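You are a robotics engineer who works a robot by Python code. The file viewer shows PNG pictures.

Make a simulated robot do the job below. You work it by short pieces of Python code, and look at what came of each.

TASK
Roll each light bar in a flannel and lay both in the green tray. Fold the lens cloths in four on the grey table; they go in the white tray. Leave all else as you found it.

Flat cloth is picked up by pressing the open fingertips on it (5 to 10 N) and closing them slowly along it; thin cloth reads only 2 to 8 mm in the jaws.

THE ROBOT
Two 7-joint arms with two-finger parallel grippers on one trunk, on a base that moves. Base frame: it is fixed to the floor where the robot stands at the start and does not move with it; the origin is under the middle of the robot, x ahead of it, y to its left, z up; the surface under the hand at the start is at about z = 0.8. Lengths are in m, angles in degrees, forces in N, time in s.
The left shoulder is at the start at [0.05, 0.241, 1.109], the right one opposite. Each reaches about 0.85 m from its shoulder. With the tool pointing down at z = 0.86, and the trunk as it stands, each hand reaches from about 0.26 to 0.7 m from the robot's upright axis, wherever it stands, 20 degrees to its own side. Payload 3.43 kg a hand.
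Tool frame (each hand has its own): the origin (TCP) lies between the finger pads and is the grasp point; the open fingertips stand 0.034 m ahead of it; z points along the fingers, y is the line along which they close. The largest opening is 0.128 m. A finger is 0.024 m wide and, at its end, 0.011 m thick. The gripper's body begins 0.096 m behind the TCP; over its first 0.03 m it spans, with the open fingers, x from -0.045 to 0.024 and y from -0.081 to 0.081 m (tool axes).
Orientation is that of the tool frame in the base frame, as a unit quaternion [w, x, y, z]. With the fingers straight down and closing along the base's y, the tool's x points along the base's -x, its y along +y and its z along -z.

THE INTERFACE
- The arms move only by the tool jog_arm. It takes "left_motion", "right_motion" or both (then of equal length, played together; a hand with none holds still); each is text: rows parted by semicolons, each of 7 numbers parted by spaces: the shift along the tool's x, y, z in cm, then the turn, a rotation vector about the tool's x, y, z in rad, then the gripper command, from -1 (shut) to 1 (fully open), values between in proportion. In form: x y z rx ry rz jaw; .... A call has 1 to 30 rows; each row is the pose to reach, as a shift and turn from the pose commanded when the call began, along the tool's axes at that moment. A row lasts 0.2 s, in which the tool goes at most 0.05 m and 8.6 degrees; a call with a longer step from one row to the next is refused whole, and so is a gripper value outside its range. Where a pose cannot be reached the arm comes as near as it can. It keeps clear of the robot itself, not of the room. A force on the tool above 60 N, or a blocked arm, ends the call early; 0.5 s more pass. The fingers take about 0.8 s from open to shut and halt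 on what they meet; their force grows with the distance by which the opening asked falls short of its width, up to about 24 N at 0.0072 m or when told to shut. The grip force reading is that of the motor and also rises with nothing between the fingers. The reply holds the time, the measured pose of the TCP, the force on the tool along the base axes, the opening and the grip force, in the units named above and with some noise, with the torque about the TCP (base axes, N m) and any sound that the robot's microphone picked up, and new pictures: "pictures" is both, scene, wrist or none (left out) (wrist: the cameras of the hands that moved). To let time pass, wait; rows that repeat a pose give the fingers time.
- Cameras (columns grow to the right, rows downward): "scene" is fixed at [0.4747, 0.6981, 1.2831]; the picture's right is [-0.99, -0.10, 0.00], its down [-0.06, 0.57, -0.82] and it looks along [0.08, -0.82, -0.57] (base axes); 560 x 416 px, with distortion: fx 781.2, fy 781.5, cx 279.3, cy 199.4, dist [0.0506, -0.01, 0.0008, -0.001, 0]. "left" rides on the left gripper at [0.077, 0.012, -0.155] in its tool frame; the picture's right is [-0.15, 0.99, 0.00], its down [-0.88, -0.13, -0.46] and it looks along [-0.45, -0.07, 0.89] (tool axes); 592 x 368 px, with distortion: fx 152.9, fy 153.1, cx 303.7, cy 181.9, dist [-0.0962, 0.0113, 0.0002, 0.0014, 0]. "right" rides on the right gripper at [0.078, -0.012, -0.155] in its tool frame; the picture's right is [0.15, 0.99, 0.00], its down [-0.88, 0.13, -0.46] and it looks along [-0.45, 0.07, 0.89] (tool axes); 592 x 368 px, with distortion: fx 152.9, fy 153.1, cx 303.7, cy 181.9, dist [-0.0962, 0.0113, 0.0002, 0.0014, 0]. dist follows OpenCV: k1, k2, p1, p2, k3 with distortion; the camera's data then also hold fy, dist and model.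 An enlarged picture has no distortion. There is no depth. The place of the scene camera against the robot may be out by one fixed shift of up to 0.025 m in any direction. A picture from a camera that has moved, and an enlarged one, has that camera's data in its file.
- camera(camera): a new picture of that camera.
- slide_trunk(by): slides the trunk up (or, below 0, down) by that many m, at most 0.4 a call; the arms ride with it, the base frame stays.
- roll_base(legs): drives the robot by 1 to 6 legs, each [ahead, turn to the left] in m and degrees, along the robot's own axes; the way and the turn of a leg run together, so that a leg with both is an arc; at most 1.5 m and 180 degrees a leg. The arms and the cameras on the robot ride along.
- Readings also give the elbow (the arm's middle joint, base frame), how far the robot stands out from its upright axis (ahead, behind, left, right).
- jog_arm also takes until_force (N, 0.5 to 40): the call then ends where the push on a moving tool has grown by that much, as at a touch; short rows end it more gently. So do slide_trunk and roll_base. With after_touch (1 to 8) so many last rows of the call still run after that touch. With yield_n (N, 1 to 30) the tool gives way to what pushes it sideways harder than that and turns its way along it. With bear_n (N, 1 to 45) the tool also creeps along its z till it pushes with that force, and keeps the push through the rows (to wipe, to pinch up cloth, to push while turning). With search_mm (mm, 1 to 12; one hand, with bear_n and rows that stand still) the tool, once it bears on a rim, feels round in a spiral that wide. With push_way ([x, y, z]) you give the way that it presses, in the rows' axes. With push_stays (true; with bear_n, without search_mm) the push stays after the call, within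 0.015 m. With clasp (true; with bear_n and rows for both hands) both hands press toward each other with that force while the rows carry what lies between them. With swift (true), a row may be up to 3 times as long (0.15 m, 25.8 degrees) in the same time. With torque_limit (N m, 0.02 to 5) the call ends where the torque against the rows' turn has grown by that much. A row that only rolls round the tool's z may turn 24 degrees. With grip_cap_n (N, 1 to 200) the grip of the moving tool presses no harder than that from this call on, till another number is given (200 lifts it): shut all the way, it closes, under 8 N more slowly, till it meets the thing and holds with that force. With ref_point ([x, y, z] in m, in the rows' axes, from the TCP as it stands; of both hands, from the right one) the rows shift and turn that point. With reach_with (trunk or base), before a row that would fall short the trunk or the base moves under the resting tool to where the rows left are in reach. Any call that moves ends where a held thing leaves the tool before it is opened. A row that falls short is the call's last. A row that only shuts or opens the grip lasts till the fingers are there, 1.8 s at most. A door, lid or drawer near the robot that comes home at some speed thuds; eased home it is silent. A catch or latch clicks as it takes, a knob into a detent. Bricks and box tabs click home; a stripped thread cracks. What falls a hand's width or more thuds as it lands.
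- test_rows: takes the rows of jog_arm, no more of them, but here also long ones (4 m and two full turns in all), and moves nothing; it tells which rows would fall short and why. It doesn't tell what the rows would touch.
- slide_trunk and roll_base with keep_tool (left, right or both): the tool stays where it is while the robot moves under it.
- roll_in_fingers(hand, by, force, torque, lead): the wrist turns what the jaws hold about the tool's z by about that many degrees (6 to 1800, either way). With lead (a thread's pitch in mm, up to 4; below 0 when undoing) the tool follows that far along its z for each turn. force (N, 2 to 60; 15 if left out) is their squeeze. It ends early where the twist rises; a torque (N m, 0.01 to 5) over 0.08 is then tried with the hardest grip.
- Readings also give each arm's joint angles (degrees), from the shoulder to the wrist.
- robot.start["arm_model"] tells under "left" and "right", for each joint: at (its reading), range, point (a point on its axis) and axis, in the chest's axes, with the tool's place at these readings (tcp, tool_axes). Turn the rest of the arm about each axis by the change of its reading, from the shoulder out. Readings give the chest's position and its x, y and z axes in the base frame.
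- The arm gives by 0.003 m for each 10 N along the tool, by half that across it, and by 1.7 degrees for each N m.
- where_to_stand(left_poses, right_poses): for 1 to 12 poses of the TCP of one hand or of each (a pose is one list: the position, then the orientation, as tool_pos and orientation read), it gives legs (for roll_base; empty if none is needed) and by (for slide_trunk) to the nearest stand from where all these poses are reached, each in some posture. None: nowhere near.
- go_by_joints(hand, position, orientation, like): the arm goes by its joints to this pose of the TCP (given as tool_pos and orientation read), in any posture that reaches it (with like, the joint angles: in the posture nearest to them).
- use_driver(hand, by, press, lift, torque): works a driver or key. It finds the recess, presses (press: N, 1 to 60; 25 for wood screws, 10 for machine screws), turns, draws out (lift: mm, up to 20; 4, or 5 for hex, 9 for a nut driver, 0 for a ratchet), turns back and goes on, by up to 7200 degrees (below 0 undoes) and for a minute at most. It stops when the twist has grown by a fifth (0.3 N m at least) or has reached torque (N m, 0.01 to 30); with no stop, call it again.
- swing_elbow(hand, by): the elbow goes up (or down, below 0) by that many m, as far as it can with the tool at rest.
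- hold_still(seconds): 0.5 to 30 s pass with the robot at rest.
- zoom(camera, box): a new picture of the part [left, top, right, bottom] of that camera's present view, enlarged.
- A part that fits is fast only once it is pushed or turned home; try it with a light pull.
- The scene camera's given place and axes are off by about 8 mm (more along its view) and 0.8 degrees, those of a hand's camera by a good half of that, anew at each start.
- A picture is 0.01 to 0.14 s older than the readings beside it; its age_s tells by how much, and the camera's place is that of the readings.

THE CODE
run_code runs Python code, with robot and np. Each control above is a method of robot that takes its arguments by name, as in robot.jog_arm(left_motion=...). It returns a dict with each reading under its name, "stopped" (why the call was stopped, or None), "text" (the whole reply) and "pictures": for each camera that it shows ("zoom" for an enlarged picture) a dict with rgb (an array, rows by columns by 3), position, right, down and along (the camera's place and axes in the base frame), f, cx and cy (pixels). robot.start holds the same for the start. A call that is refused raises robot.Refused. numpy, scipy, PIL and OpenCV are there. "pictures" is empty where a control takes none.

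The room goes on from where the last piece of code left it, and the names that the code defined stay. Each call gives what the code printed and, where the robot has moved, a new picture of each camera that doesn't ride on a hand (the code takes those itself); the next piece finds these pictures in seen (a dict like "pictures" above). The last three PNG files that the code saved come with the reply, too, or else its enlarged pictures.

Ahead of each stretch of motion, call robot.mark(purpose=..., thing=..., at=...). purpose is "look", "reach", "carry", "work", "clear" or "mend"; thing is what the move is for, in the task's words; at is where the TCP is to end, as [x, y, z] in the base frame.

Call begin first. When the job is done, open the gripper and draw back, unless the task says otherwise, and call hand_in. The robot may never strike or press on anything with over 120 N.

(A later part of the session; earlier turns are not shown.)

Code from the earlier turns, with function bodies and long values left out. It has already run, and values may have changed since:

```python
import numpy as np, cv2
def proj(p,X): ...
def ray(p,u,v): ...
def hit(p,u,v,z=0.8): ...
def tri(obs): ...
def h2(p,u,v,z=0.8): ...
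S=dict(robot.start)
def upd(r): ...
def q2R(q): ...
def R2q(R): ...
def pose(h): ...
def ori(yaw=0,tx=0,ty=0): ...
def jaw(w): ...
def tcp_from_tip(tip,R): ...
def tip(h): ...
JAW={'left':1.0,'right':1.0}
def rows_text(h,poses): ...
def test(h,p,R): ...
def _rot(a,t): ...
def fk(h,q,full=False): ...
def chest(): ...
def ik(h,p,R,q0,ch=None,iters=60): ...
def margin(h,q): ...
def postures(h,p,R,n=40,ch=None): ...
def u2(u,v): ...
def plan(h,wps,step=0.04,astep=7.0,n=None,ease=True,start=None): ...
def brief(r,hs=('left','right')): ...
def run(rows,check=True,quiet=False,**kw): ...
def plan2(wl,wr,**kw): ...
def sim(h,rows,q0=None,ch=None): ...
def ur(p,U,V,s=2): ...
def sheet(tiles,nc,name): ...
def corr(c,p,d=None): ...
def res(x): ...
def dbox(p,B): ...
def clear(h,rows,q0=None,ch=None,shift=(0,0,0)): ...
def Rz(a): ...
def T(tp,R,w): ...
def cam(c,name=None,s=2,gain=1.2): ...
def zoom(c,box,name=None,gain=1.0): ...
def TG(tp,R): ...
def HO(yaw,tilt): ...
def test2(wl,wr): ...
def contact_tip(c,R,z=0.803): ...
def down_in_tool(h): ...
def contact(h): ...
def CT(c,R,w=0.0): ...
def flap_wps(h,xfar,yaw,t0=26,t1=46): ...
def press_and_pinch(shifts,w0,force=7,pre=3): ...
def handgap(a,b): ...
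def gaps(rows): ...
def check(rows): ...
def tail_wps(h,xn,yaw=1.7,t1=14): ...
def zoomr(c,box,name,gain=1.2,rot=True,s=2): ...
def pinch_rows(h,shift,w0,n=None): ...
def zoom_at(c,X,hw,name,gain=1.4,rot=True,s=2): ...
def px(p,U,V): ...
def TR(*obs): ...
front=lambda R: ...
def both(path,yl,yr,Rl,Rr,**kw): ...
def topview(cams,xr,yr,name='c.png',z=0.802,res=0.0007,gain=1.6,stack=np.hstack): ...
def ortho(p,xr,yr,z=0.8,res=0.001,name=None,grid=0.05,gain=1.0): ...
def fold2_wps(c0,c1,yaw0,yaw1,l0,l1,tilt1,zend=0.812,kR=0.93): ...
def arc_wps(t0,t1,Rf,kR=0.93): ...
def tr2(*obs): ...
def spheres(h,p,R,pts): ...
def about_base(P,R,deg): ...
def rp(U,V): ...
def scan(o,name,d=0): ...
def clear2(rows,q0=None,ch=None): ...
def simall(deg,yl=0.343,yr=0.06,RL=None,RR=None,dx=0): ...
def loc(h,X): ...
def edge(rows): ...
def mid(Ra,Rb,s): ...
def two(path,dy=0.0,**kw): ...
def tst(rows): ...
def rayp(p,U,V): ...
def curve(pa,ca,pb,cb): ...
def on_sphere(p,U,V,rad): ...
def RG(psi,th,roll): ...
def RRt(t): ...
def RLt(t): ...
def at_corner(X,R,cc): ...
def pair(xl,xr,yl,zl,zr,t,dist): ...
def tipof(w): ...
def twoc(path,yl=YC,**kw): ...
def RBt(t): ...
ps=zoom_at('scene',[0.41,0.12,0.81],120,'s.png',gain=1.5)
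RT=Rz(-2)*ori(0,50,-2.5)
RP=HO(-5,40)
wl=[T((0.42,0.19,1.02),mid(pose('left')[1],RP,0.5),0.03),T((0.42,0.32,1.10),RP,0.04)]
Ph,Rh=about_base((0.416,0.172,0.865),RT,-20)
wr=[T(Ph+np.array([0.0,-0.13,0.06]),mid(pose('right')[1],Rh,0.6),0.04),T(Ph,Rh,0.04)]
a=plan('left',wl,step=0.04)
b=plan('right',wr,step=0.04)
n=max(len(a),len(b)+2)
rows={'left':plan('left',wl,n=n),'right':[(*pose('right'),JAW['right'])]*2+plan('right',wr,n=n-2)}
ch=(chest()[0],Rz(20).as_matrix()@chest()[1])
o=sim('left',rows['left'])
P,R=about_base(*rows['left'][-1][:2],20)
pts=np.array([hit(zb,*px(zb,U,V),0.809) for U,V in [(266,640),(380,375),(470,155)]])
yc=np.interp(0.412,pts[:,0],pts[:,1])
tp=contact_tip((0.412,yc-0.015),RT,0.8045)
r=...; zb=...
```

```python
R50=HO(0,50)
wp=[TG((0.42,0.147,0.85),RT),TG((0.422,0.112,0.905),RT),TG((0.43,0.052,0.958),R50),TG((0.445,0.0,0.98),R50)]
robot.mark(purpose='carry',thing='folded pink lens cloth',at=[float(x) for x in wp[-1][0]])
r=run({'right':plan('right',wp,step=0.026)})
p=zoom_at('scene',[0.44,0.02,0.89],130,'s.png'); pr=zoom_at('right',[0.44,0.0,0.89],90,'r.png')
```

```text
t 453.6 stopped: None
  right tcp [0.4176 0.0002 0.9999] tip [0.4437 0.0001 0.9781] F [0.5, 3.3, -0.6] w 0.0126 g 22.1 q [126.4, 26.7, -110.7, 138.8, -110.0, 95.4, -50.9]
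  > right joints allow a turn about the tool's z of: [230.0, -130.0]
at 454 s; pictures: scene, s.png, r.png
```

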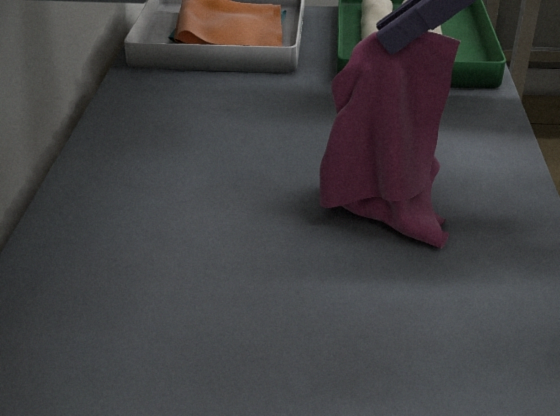

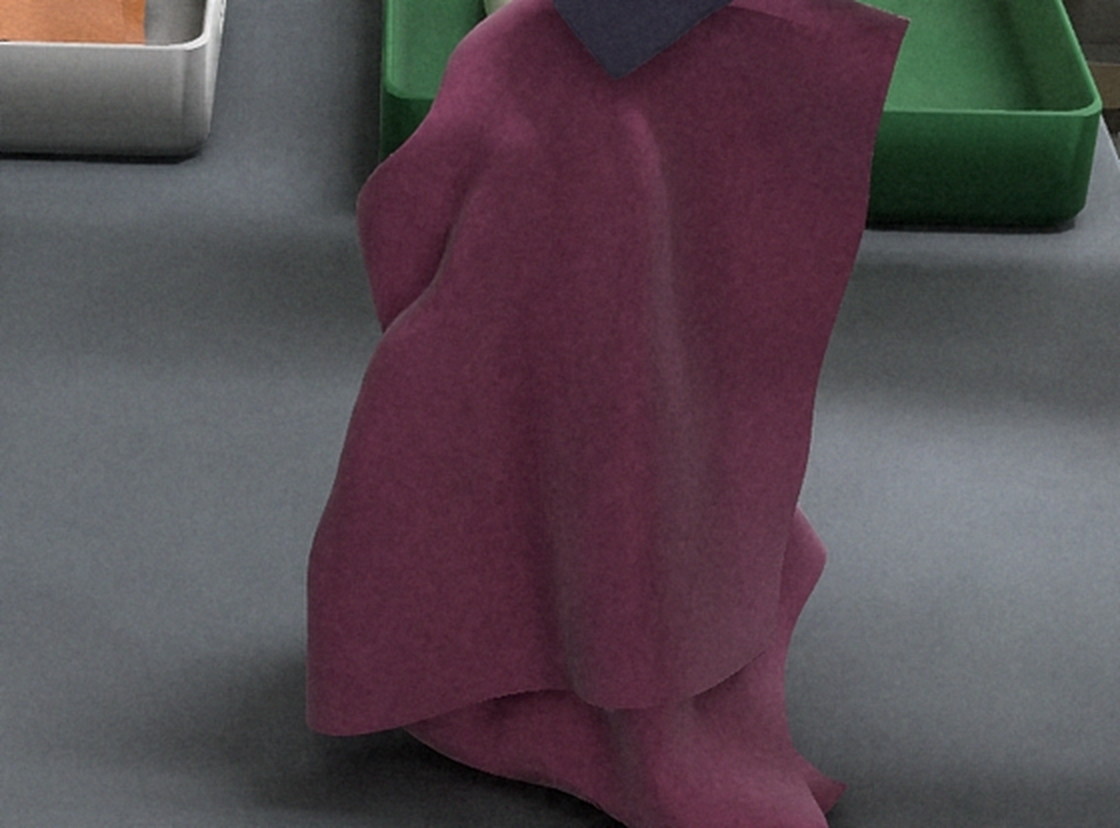

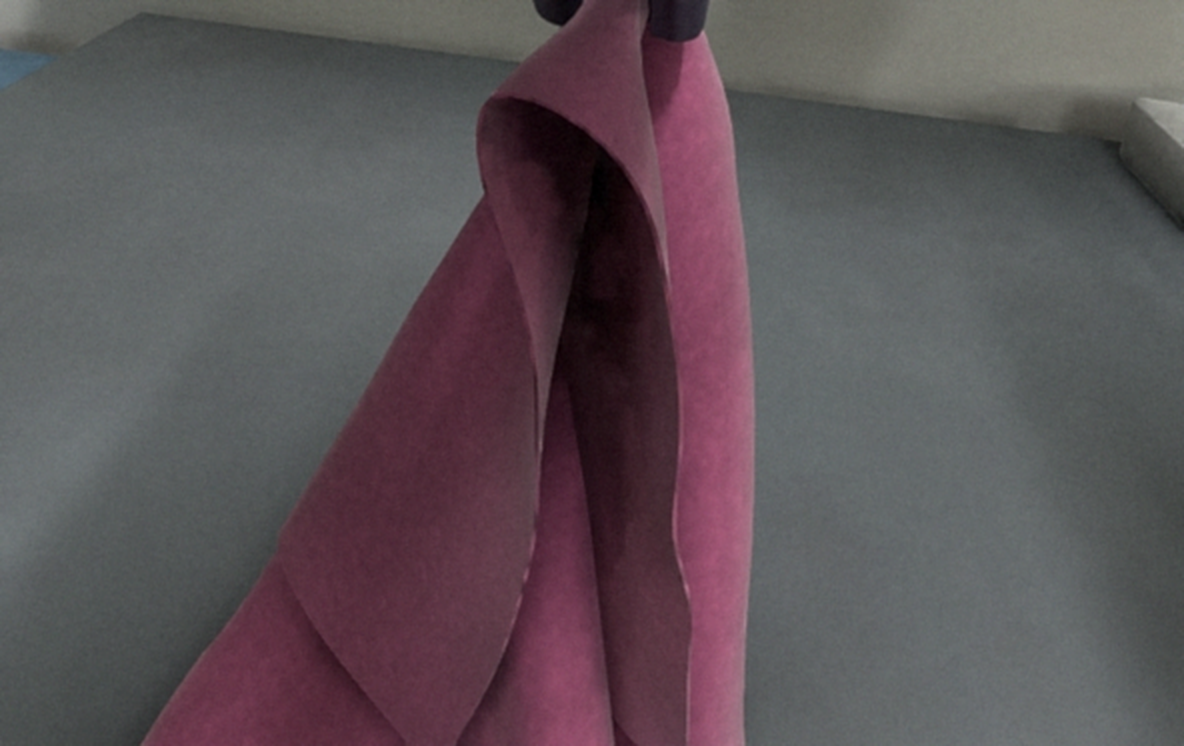

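```python
import inspect
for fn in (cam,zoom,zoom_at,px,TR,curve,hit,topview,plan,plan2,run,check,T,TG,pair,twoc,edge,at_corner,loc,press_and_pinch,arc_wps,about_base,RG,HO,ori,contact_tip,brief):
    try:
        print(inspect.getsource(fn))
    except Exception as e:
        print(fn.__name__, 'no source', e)
```

```text
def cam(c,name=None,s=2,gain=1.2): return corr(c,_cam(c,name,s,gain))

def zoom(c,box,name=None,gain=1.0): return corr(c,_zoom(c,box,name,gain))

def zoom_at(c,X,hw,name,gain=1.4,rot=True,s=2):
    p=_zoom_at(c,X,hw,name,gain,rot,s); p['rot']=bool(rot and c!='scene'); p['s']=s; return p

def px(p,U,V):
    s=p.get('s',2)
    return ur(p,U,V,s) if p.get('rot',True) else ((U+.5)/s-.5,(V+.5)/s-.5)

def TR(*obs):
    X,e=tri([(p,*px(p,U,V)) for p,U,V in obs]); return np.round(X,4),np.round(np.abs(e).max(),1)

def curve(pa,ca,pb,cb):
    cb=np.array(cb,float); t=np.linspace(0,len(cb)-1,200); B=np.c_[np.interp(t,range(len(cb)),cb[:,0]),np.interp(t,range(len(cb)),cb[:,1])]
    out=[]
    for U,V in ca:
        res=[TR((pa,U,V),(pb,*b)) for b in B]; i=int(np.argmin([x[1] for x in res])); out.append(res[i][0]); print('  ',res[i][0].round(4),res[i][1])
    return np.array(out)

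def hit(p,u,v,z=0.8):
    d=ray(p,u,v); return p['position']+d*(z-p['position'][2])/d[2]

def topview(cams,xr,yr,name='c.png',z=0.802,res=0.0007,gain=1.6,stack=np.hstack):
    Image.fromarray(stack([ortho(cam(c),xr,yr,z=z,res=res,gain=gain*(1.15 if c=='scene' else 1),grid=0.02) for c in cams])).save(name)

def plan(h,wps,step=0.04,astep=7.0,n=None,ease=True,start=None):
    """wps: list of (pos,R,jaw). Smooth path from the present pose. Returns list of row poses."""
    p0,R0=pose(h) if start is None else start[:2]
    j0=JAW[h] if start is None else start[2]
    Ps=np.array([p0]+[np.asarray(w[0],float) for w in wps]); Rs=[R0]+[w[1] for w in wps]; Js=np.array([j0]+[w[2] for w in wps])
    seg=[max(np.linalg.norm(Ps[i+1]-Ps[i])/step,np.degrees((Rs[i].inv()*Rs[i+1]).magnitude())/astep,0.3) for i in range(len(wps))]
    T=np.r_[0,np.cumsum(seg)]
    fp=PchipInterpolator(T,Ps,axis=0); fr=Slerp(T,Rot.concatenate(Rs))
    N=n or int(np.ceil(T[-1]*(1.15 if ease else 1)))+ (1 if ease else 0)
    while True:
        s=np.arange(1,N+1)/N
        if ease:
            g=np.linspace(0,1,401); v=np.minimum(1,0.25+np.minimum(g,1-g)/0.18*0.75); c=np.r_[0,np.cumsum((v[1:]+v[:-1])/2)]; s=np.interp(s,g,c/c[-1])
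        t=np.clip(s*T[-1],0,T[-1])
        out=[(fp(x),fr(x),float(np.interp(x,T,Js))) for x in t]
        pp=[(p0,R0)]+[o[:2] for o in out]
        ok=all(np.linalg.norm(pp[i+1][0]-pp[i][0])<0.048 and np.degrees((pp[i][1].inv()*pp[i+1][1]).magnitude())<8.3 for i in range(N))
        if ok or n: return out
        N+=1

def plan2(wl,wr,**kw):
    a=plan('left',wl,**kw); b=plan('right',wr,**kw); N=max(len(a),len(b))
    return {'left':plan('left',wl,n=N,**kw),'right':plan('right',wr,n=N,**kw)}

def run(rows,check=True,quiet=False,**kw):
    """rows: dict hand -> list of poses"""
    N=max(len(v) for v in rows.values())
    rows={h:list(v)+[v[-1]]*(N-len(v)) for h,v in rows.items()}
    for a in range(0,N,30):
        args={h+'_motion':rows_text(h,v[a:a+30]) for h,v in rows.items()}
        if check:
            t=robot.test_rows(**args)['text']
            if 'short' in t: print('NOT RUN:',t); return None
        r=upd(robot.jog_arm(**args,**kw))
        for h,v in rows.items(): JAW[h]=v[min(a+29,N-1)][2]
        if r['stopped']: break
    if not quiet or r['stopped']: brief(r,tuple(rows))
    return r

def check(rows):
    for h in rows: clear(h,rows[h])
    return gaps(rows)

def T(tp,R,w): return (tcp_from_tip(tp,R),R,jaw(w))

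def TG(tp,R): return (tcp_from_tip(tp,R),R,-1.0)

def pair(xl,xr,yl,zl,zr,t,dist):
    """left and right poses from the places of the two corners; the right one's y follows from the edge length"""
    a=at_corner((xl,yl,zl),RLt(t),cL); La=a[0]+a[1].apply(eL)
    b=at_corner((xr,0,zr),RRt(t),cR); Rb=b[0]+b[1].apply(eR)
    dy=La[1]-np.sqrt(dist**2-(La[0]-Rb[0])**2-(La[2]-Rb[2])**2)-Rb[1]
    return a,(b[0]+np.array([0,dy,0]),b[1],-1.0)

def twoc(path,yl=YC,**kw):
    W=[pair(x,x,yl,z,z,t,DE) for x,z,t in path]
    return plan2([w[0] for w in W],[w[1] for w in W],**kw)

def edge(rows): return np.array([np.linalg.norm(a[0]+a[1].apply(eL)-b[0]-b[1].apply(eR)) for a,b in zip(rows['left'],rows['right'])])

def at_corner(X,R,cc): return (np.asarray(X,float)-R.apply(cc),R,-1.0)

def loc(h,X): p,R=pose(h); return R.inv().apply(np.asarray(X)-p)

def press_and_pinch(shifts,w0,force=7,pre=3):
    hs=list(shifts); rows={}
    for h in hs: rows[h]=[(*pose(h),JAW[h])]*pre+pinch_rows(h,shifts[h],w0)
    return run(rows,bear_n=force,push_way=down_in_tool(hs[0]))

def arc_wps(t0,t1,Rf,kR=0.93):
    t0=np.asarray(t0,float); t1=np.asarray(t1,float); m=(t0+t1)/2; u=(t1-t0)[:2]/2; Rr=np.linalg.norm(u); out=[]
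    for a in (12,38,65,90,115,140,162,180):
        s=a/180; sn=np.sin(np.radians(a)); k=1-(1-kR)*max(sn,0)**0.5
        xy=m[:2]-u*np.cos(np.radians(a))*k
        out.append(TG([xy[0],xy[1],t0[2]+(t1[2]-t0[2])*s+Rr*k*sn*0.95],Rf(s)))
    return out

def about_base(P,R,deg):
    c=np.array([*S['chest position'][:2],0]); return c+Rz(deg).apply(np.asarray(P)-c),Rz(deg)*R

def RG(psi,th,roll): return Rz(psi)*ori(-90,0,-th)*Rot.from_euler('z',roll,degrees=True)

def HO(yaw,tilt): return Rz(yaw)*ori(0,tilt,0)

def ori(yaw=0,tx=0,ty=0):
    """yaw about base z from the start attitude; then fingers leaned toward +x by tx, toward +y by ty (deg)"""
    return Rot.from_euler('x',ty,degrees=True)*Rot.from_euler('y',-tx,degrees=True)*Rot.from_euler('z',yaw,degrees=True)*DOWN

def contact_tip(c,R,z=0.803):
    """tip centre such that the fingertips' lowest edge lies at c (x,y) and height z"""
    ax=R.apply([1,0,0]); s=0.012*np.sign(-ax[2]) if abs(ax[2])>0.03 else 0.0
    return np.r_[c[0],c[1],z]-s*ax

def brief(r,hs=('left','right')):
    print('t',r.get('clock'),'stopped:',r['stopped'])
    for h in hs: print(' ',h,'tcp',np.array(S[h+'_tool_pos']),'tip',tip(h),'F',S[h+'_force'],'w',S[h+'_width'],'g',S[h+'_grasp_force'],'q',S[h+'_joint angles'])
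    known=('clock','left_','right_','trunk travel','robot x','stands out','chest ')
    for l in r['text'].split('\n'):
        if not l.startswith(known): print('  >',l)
at 454 s; pictures: none, as the robot has not moved
```

```python
ps=cam('scene','s.png'); pr=cam('right','r.png'); pl=cam('left','l.png')
print(tip('right'),tip('left'),jaw('right'),jaw('left'))
```

```text
Traceback (most recent call last):
  File "code203", line 2, in <module>
    print(tip('right'),tip('left'),jaw('right'),jaw('left'))
                                   ~~~^^^^^^^^^
  File "code7", line 16, in jaw
    def jaw(w): return float(np.clip(w/0.064-1,-1,1))
                                     ~^~~~~~
TypeError: unsupported operand type(s) for /: 'str' and 'float'
at 454 s; pictures: s.png, r.png, l.png
```

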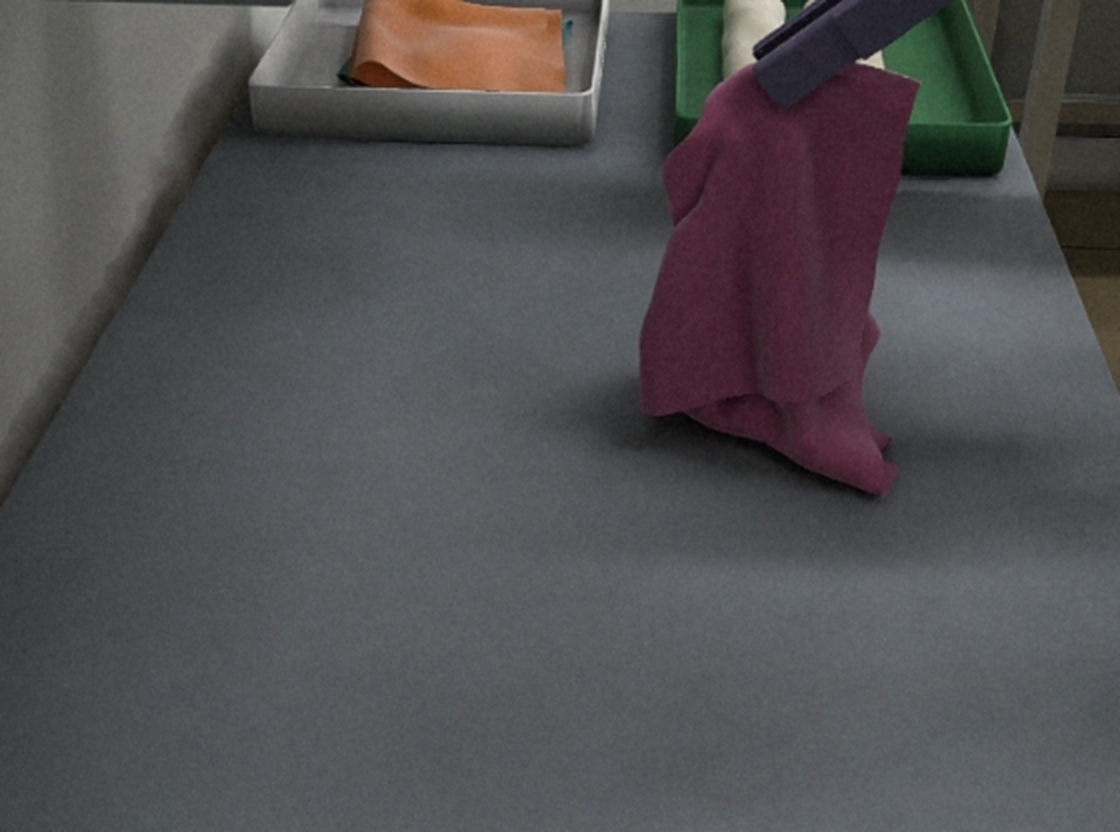

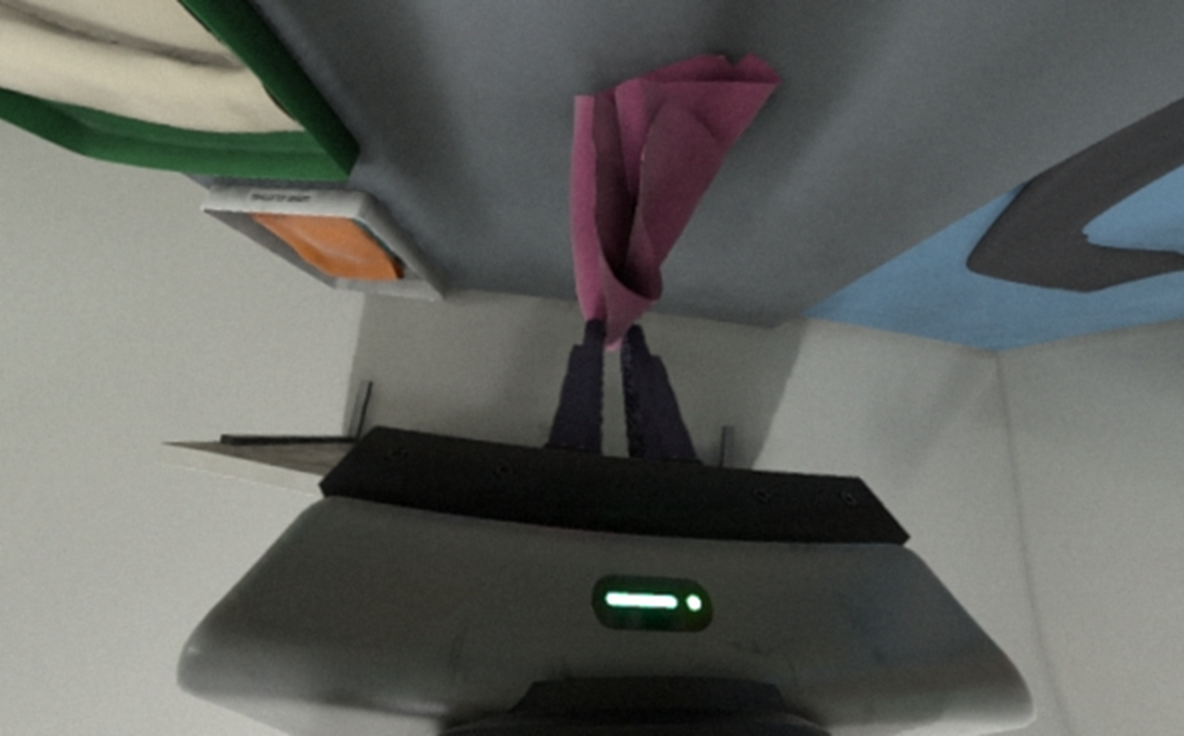

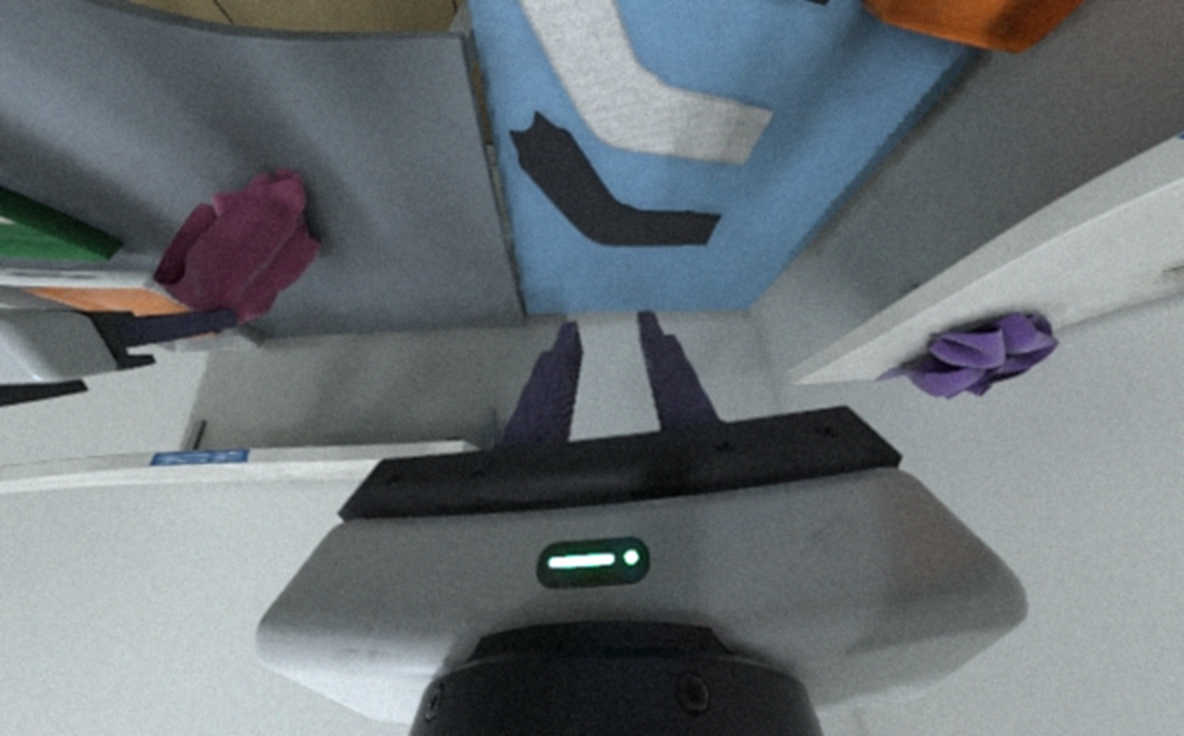

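```python
X0=np.array([0.41,0.03,0.87])
za=zoom_at('scene',X0,0.13,'a.png',gain=1.8); zb=zoom_at('right',X0,0.15,'b.png',gain=1.5); zc=zoom_at('left',X0,0.14,'c.png',gain=1.6)
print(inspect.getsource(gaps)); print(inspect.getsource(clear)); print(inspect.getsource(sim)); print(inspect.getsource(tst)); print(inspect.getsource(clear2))
```

```text
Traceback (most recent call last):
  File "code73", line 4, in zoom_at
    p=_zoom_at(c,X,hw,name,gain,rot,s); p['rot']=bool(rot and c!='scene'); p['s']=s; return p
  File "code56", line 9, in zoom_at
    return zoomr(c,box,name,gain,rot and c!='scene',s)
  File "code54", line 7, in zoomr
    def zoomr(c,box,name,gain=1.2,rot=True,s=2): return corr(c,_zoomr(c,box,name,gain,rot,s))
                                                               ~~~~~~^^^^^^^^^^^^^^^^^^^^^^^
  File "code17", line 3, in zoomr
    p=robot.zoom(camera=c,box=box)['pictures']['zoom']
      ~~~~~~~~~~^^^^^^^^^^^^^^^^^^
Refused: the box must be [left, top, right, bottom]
at 454 s; pictures: none, as the robot has not moved
```

```python
za=zoom_at('scene',X0+[0.02,0,0.02],150,'a.png',gain=1.9); zb=zoom_at('right',X0,115,'b.png',gain=1.5); zc=zoom_at('left',X0+[0,0,0.02],80,'c.png',gain=1.6)
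```

```text
at 454 s; pictures: a.png, b.png, c.png
```

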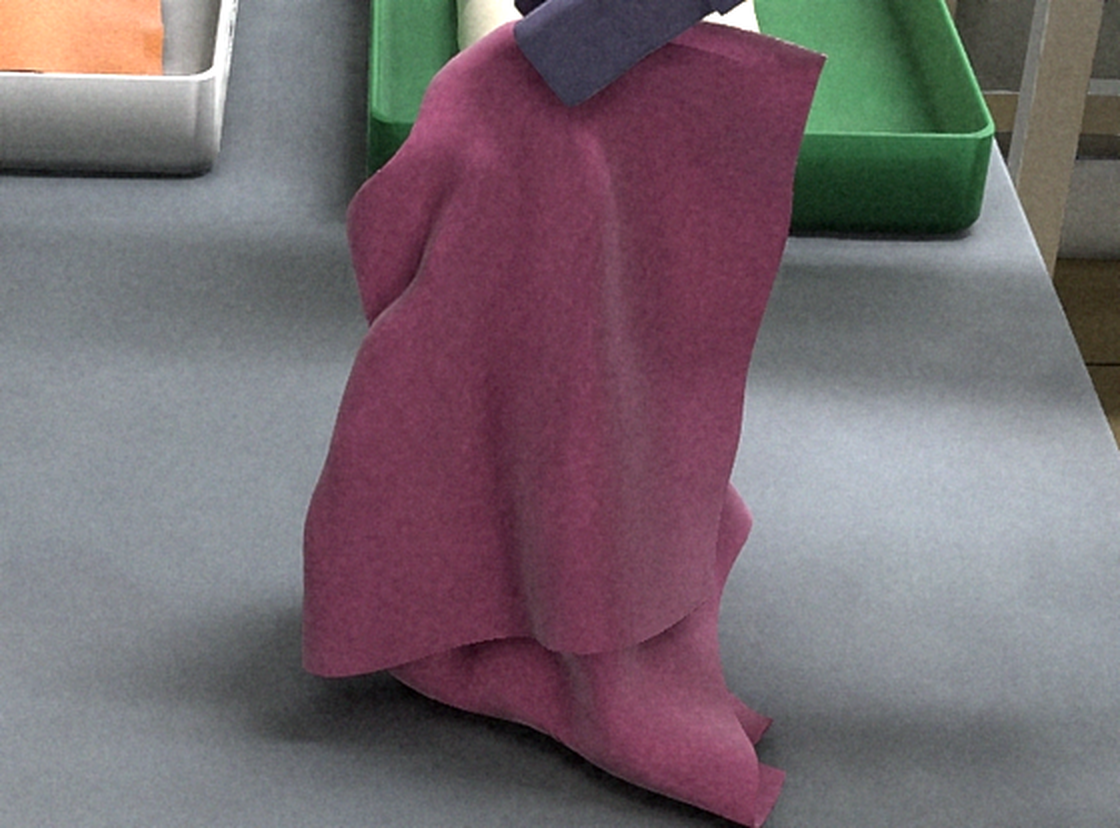

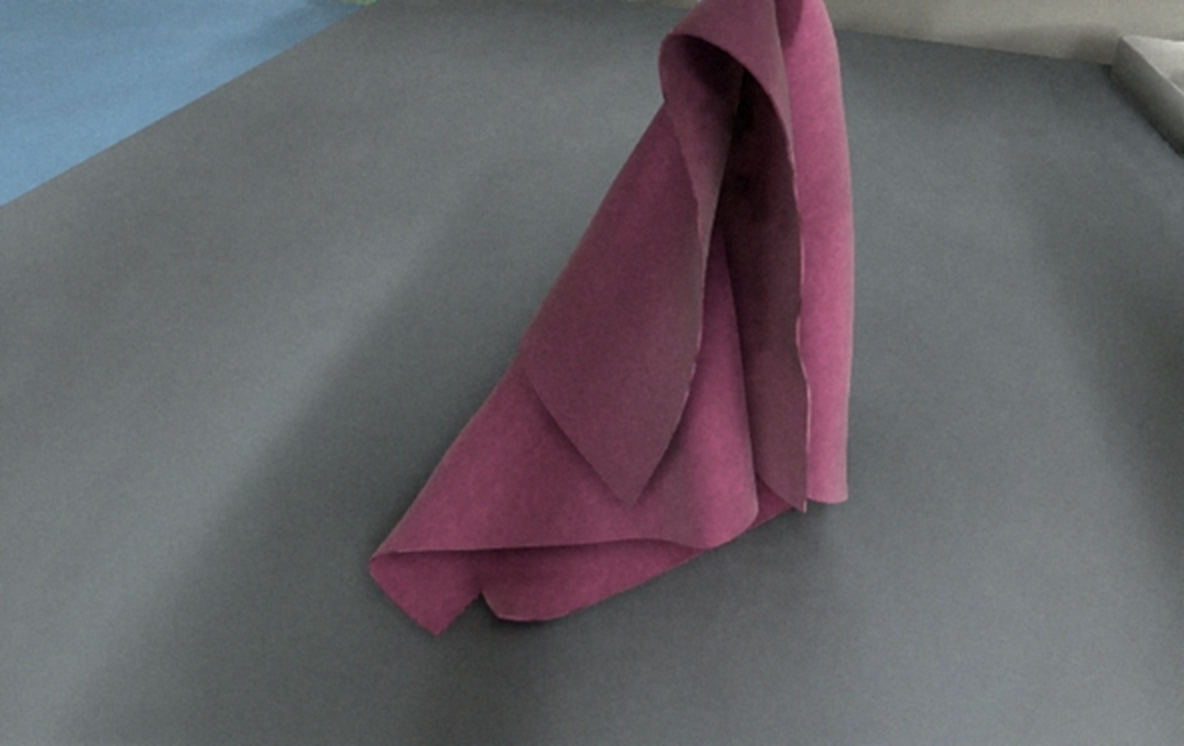

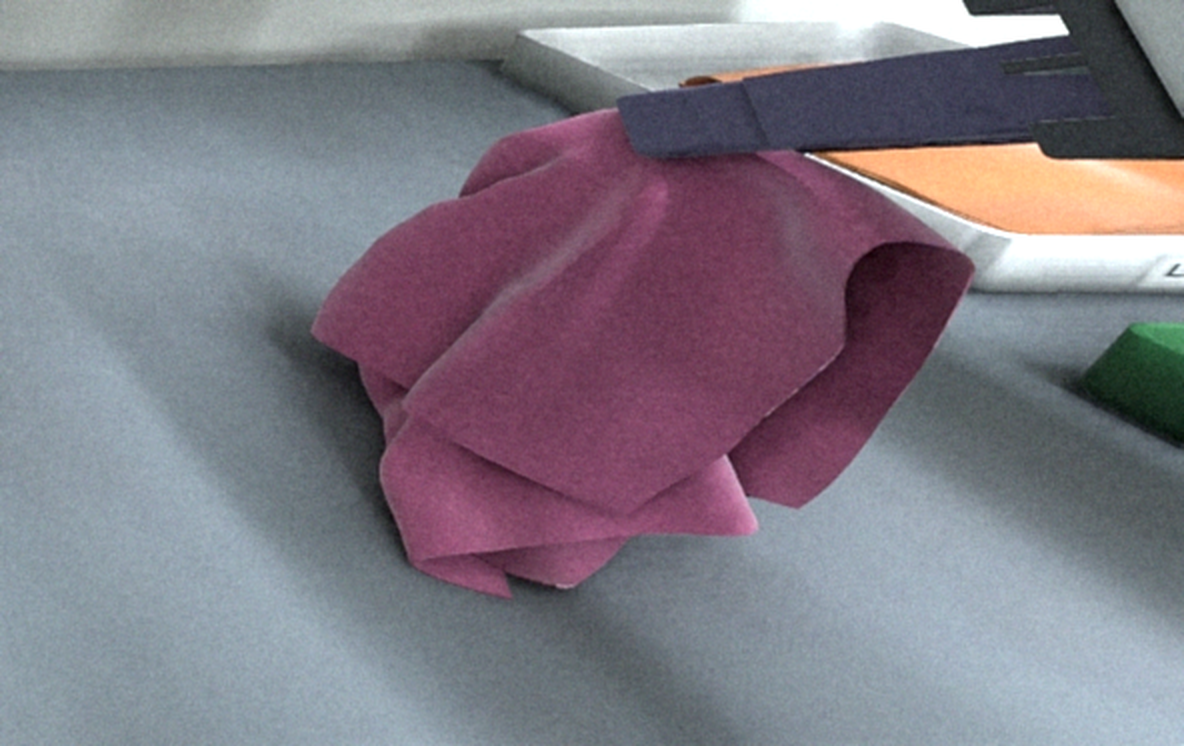

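```python
print('A',TR((za,713,597),(zb,633,505),(zc,630,513)))
print('B',TR((zb,805,512),(zc,803,508)))
print('C',TR((za,783,770),(zb,437,635),(zc,513,598)))
print('D',TR((za,773,717),(zb,520,622),(zc,570,587)))
print('hem A side'); curve(zb,[(668,442),(695,370),(702,280),(695,190),(662,80)],zc,[(630,513),(722,455),(790,395),(843,345),(848,280),(880,245),(930,243),(972,262)])
print('side edge A'); curve(zb,[(580,440),(530,375)],zc,[(630,513),(520,470),(405,410)])
print(S['chest position'],S.get('robot x, y, heading'),[k for k in S if 'robot' in k])
```

```text
A (array([0.3845, 0.0149, 0.8303]), np.float64(3.9))
B (array([ 0.3803, -0.0312,  0.8467]), np.float64(0.7))
C (array([0.365 , 0.0598, 0.8034]), np.float64(2.2))
D (array([0.3679, 0.0395, 0.8074]), np.float64(1.8))
hem A side
   [0.3821 0.0071 0.8582] 0.0
   [0.3806 0.0019 0.885 ] 0.1
   [0.3771 0.0022 0.9158] 0.0
   [0.3748 0.0057 0.9419] 0.4
   [0.3741 0.0152 0.9679] 0.0
side edge A
   [0.3936 0.0349 0.8364] 0.0
   [0.4043 0.0556 0.8429] 0.1
[-0.0272, 0.0002, 1.1079] [-0.0263, 0.0017, 20.1] ['robot x, y, heading']
at 454 s; pictures: none, as the robot has not moved
```

```python
robot.mark(purpose='mend',thing='pink lens cloth',at=list(map(float,tcp_from_tip((0.45,0.03,1.15),HO(0,50)))))
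rows={'right':plan('right',[TG((0.447,0.02,1.07),HO(0,50)),TG((0.45,0.03,1.15),HO(0,50))],step=0.03)}
check(rows)
r=run(rows)
if r and not r['stopped']:
    r=upd(robot.roll_base(legs=[[0,-20.1],[-0.073,0]],keep_tool='right')); brief(r); print(S['robot x, y, heading'],S['chest position'])
```

```text
right rows 8 ik True shelf clearance 0.174 at row 2 min margin 6 q end [141.  27. -96. 117. -90. 100. -76.] elbow [ 0.316 -0.262  1.327]
hand gap 0.276 at row 7
t 456.3 stopped: None
  right tcp [0.4248 0.0298 1.1722] tip [0.4509 0.0297 1.1504] F [-0.4, 1.3, -3.0] w 0.0126 g 22.0 q [140.2, 27.0, -95.2, 117.3, -90.3, 100.9, -76.5]
  > right joints allow a turn about the tool's z of: [250.0, -90.0]
t 461.7 stopped: None
  left tcp [0.3265 0.3213 1.1266] tip [0.3483 0.3194 1.1006] F [-2.0, -1.4, 0.6] w 0.0383 g 0.0 q [122.8, 78.0, -80.7, 125.5, 92.3, -90.4, 43.6]
  right tcp [0.4259 0.0296 1.1721] tip [0.4519 0.0294 1.1502] F [-2.3, -0.1, 0.1] w 0.0126 g 21.5 q [130.5, 8.1, -95.1, 91.4, -99.5, 84.4, -95.4]
[-0.0969, -0.0007, 0.3] [-0.0997, -0.0002, 1.1089]
at 462 s; pictures: scene
```

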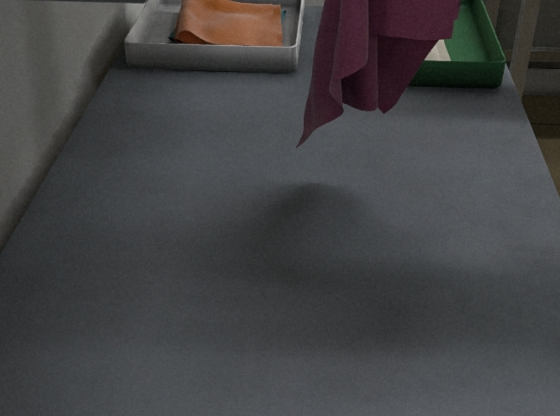

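```python
X0=np.array([0.43,0.03,1.0])
za=zoom_at('scene',X0+[0.0,0,-0.02],130,'a.png',gain=2.2); zb=zoom_at('right',X0,125,'b.png',gain=1.5); zc=zoom_at('left',X0+[0,0,0.02],110,'c.png',gain=1.6)
```

```text
at 462 s; pictures: a.png, b.png, c.png
```

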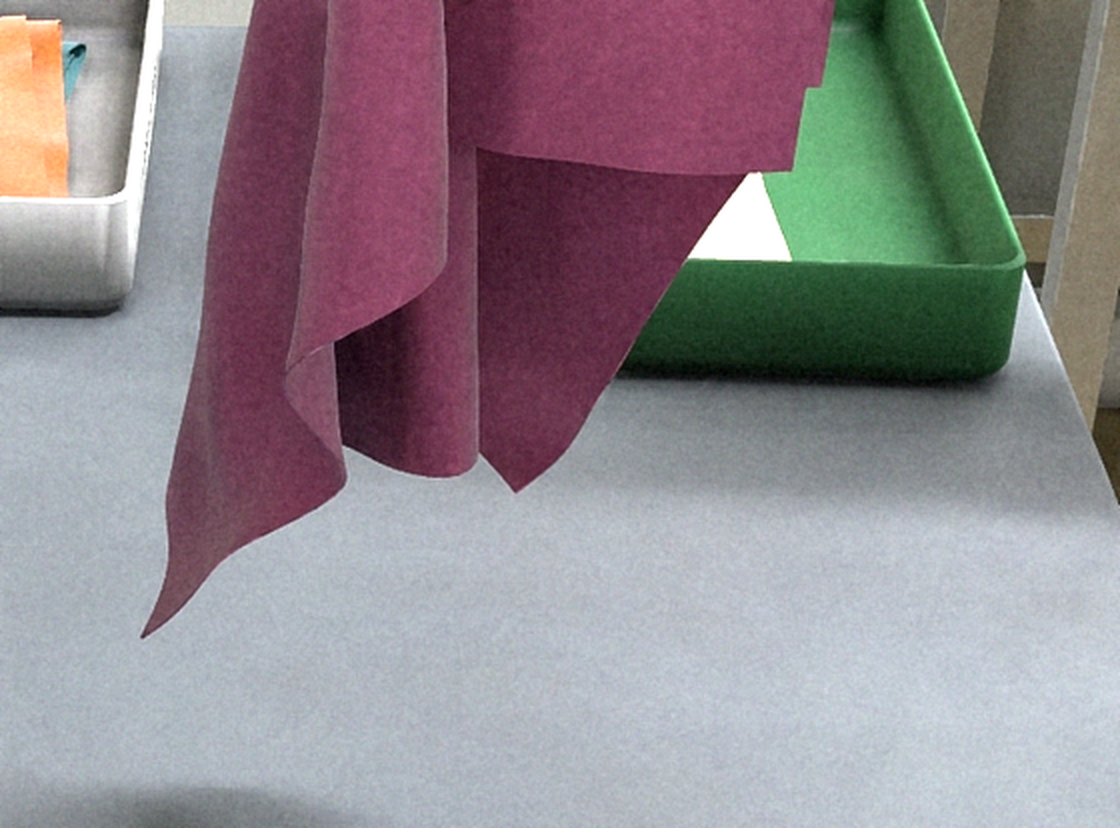

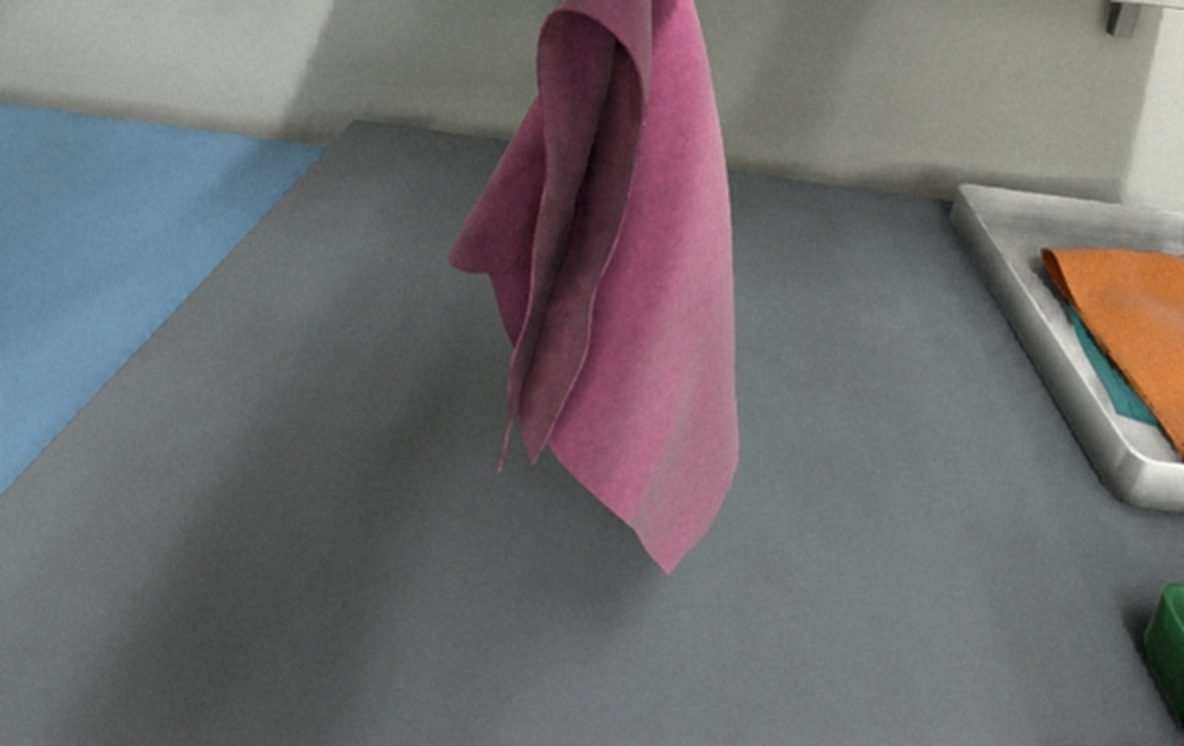

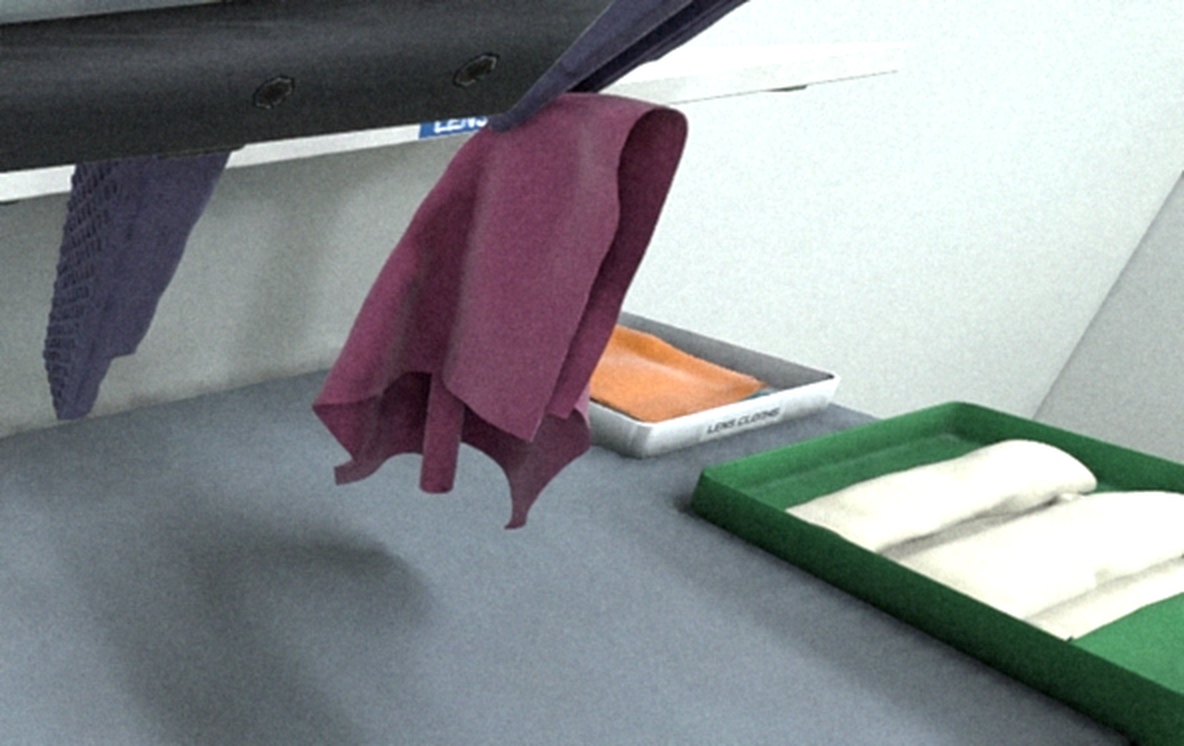

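```python
print('A',TR((za,793,170),(zb,499,471),(zc,530,441)))
print('B',TR((za,823,87),(zb,535,463),(zc,568,418)))
print('C',TR((za,142,637),(zc,337,484)))
print('D',TR((za,516,492),(zb,669,573),(zc,507,528)))
print('hem A'); curve(zb,[(510,420),(515,350),(532,290),(540,215)],zc,[(530,441),(555,385),(580,315),(603,255),(618,210),(620,160),(635,125),(660,107)])
print('hem B'); curve(zb,[(555,420),(585,355),(597,290),(625,215)],zc,[(568,418),(590,375),(612,330),(630,280),(660,215),(680,170),(688,130)])
print('side A'); curve(za,[(740,173),(670,172),(600,165),(540,155),(482,148)],zc,[(530,441),(490,420),(455,395),(440,375)])
```

```text
A (array([0.3862, 0.0509, 1.0011]), np.float64(1.9))
B (array([0.3812, 0.0393, 1.0146]), np.float64(1.5))
C (array([0.5166, 0.0414, 0.8798]), np.float64(0.1))
D (array([ 0.4313, -0.0117,  0.8927]), np.float64(4.3))
hem A
   [0.384  0.0487 1.0247] 0.1
   [0.3823 0.0484 1.052 ] 0.4
   [0.3831 0.0452 1.0721] 0.3
   [0.3816 0.0444 1.0973] 0.3
hem B
   [0.38   0.0352 1.0337] 0.1
   [0.3806 0.029  1.0571] 0.1
   [0.3802 0.0278 1.0793] 0.2
   [0.3808 0.023  1.1024] 0.1
side A
   [0.3972 0.0494 0.9998] 0.0
   [0.4109 0.0482 0.9989] 0.0
   [0.4248 0.0456 0.9987] 0.0
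   [0.437  0.0439 0.9997] 0.0
   [0.4485 0.0364 0.9976] 0.0
at 462 s; pictures: none, as the robot has not moved
```

```python
A=np.array([0.3862,0.0509,1.001])
for yaw,tl in ((-20,70),(-25,80),(-30,80),(-35,85),(-25,88)):
    R=HO(yaw,tl); z=R.apply([0,0,1]); g=A+0.02*z+[0,0,0.002]
    wps=[T((0.335,0.2,1.035),mid(pose('left')[1],R,0.6),0.034),T(g-0.06*z,R,0.03),T(g,R,0.03)]
    rows={'left':plan('left',wps)}
    print(yaw,tl); check(rows); tst(rows)
```

```text
-20 70
left rows 11 ik False shelf clearance 0.224 at row 10 min margin 0 q end [ 59.  37. -66. 141.  11. -85.  65.] elbow [0.176 0.413 0.983]
hand gap 0.086 at row 6
left hand would fall short: row 4, 5, 6, 7, 8, 9, 10, 11 (row 4: joint 4 at its end (1 is at the shoulder); short by 0.036 m and 5.0 degrees; another posture of the arm reaches the last pose; with reach_with the robot looks for a place from which the rows are in reach)
-25 80
left rows 11 ik False shelf clearance 0.230 at row 10 min margin 0 q end [ 42.  41. -58. 142.  -3. -68.  59.] elbow [0.122 0.431 0.933]
hand gap 0.117 at row 6
left hand would fall short: row 3, 4, 5, 6, 7, 8, 9, 10, 11 (row 3: joint 4 at its end (1 is at the shoulder); short by 0.006 m and 1.0 degrees; another posture of the arm reaches the last pose; with reach_with the robot looks for a place from which the rows are in reach)
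-30 80
left rows 12 ik False shelf clearance 0.220 at row 11 min margin 0 q end [ 41.  44. -55. 141.   3. -59.  56.] elbow [0.108 0.447 0.94 ]
hand gap 0.123 at row 11
left hand would fall short: row 4, 5, 6, 7, 8, 9, 10, 11, 12 (row 4: joint 4 at its end (1 is at the shoulder); short by 0.02 m and 4.0 degrees; another posture of the arm reaches the last pose; with reach_with the robot looks for a place from which the rows are in reach)
-35 85
left rows 12 ik False shelf clearance 0.217 at row 11 min margin 0 q end [ 40.  51. -58. 139.  -3. -45.  63.] elbow [0.09  0.471 0.955]
hand gap 0.131 at row 11
left hand would fall short: row 4, 5, 6, 7, 8, 9, 10, 11, 12 (row 4: joint 4 at its end (1 is at the shoulder); short by 0.014 m and 3.0 degrees; another posture of the arm reaches the last pose; with reach_with the robot looks for a place from which the rows are in reach)
-25 88
left rows 12 ik False shelf clearance 0.240 at row 11 min margin 0 q end [ 36.  42. -60. 140. -19. -59.  65.] elbow [0.098 0.435 0.918]
hand gap 0.132 at row 11
left hand would fall short: row 4, 5, 6, 7, 8, 9, 10, 11, 12 (row 4: joint 4 at its end (1 is at the shoulder); short by 0.027 m and 6.0 degrees; another posture of the arm reaches the last pose; with reach_with the robot looks for a place from which the rows are in reach)
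at 462 s; pictures: scene
```

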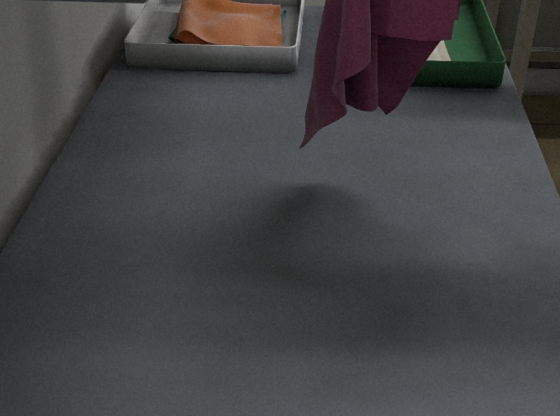

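```python
for d in ([0.04,-0.03,-0.06],[0.04,-0.06,-0.06],[0.045,0.0,-0.06]):
  for yaw,tl in ((-20,72),(-25,78)):
    R=HO(yaw,tl); z=R.apply([0,0,1]); g=A+d+0.02*z+[0,0,0.002]
    wl=[T((0.39,0.16,1.0),mid(pose('left')[1],R,0.55),0.034),T(g-0.045*z,R,0.03),T(g,R,0.03)]
    wr=[TG(tip('right')+d,HO(0,50))]
    rows=plan2(wl,wr)
    print(d,yaw,tl); check(rows); tst(rows)
```

```text
[0.04, -0.03, -0.06] -20 72
left rows 12 ik False shelf clearance 0.208 at row 11 min margin 0 q end [  82.   34. -102.  128.    1.  -74.   94.] elbow [0.214 0.399 1.069]
right rows 12 ik True shelf clearance 0.143 at row 11 min margin 31 q end [ 124.   13. -101.   96. -107.   78.  -94.] elbow [ 0.207 -0.291  1.278]
hand gap 0.085 at row 7
left hand would fall short: row 6, 7, 8 (row 6: joint 4 at its end (1 is at the shoulder); short by 0.012 m and 1.0 degrees; another posture of the arm reaches the last pose; with reach_with the robot looks for a place from which the rows are in reach)
[0.04, -0.03, -0.06] -25 78
left rows 12 ik False shelf clearance 0.211 at row 11 min margin 0 q end [ 66.  39. -90. 128. -11. -64.  85.] elbow [0.179 0.424 1.007]
right rows 12 ik True shelf clearance 0.143 at row 11 min margin 31 q end [ 124.   13. -101.   96. -107.   78.  -94.] elbow [ 0.207 -0.291  1.278]
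hand gap 0.106 at row 7
left hand would fall short: row 6, 7, 8, 9, 10 (row 6: joint 4 at its end (1 is at the shoulder); short by 0.036 m and 5.0 degrees; another posture of the arm reaches the last pose; with reach_with the robot looks for a place from which the rows are in reach)
[0.04, -0.06, -0.06] -20 72
left rows 13 ik False shelf clearance 0.208 at row 12 min margin 0 q end [  84.   27. -103.  125.    3.  -77.   96.] elbow [0.231 0.367 1.074]
right rows 13 ik True shelf clearance 0.143 at row 12 min margin 31 q end [ 125.   18. -101.  100. -108.   77.  -95.] elbow [ 0.201 -0.319  1.276]
hand gap 0.085 at row 8
left hand would fall short: row 7 (row 7: joint 4 at its end (1 is at the shoulder); short by 0.037 m and 4.0 degrees; another posture of the arm reaches the last pose; with reach_with the robot looks for a place from which the rows are in reach)
[0.04, -0.06, -0.06] -25 78
left rows 13 ik False shelf clearance 0.211 at row 12 min margin 0 q end [ 68.  33. -92. 125. -11. -68.  86.] elbow [0.199 0.395 1.007]
right rows 13 ik True shelf clearance 0.143 at row 12 min margin 31 q end [ 125.   18. -101.  100. -108.   77.  -95.] elbow [ 0.201 -0.319  1.276]
hand gap 0.108 at row 8
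left hand would fall short: row 6, 7, 8, 9, 10, 11 (row 6: joint 4 at its end (1 is at the shoulder); short by 0.035 m and 5.0 degrees; another posture of the arm reaches the last pose; with reach_with the robot looks for a place from which the rows are in reach)
[0.045, 0.0, -0.06] -20 72
left rows 12 ik False shelf clearance 0.204 at row 11 min margin 0 q end [  80.   41. -100.  130.    1.  -69.   91.] elbow [0.193 0.429 1.065]
right rows 12 ik True shelf clearance 0.139 at row 11 min margin 30 q end [ 124.    7. -101.   90. -107.   78.  -94.] elbow [ 0.211 -0.261  1.278]
hand gap 0.082 at row 7
left hand would fall short: row 7, 8, 9 (row 7: joint 4 at its end (1 is at the shoulder); short by 0.034 m and 4.0 degrees; another posture of the arm reaches the last pose; with reach_with the robot looks for a place from which the rows are in reach)
[0.045, 0.0, -0.06] -25 78
left rows 12 ik False shelf clearance 0.207 at row 11 min margin 0 q end [ 65.  46. -88. 129. -11. -59.  85.] elbow [0.158 0.45  1.011]
right rows 12 ik True shelf clearance 0.139 at row 11 min margin 30 q end [ 124.    7. -101.   90. -107.   78.  -94.] elbow [ 0.211 -0.261  1.278]
hand gap 0.102 at row 7
left hand would fall short: row 6, 7, 8, 9, 10, 11 (row 6: joint 4 at its end (1 is at the shoulder); short by 0.031 m and 4.0 degrees; another posture of the arm reaches the last pose; with reach_with the robot looks for a place from which the rows are in reach)
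at 462 s; pictures: scene
```

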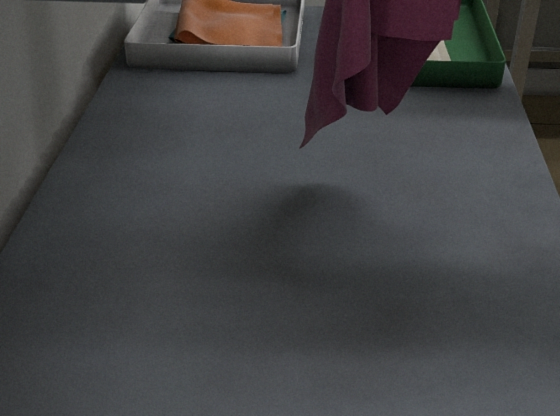

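```python
d=np.array([0.042,-0.05,-0.06])
for yaw,tl in ((-20,70),(-20,74)):
    R=HO(yaw,tl); z=R.apply([0,0,1]); g=A+d+0.012*z+[0,0,-0.002]
    wl=[T((0.385,0.19,1.0),HO(-10,45),0.034),T((0.395,0.075,0.955),HO(-15,56),0.03),T(g-0.04*z,R,0.03)]
    wr=[TG(tip('right')+d,HO(0,50))]
    rows=plan2(wl,wr)
    print(d,yaw,tl,g); check(rows); tst(rows); print([np.round(o[0]) for o in sim('left',rows['left'])][::3])
```

```text
[ 0.042 -0.05  -0.06 ] -20 70 [ 0.4388 -0.003   0.9349]
left rows 12 ik True shelf clearance 0.211 at row 5 min margin 5 q end [  90.   31. -106.  135.    7.  -82.   99.] elbow [0.225 0.385 1.102]
right rows 12 ik True shelf clearance 0.142 at row 11 min margin 31 q end [ 124.   16. -101.   98. -107.   77.  -95.] elbow [ 0.204 -0.309  1.277]
hand gap 0.075 at row 8
every row is in reach
[array([121.,  78., -82., 127.,  91., -88.,  45.]), array([113.,  69., -88., 135.,  76., -78.,  60.]), array([104.,  53., -95., 139.,  51., -76.,  81.]), array([  94.,   36., -102.,  138.,   21.,  -81.,   96.])]
[ 0.042 -0.05  -0.06 ] -20 74 [ 0.439  -0.003   0.9357]
left rows 13 ik True shelf clearance 0.211 at row 5 min margin 5 q end [  87.   31. -109.  135.   -1.  -84.  101.] elbow [0.224 0.384 1.09 ]
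right rows 13 ik True shelf clearance 0.142 at row 12 min margin 31 q end [ 124.   16. -101.   98. -107.   77.  -95.] elbow [ 0.204 -0.309  1.277]
hand gap 0.074 at row 8
every row is in reach
[array([122.,  78., -82., 127.,  91., -88.,  45.]), array([114.,  70., -88., 135.,  76., -78.,  59.]), array([105.,  54., -94., 139.,  53., -75.,  79.]), array([  95.,   37., -102.,  138.,   24.,  -81.,   95.]), array([  87.,   31., -109.,  135.,   -1.,  -84.,  101.])]
at 462 s; pictures: scene
```

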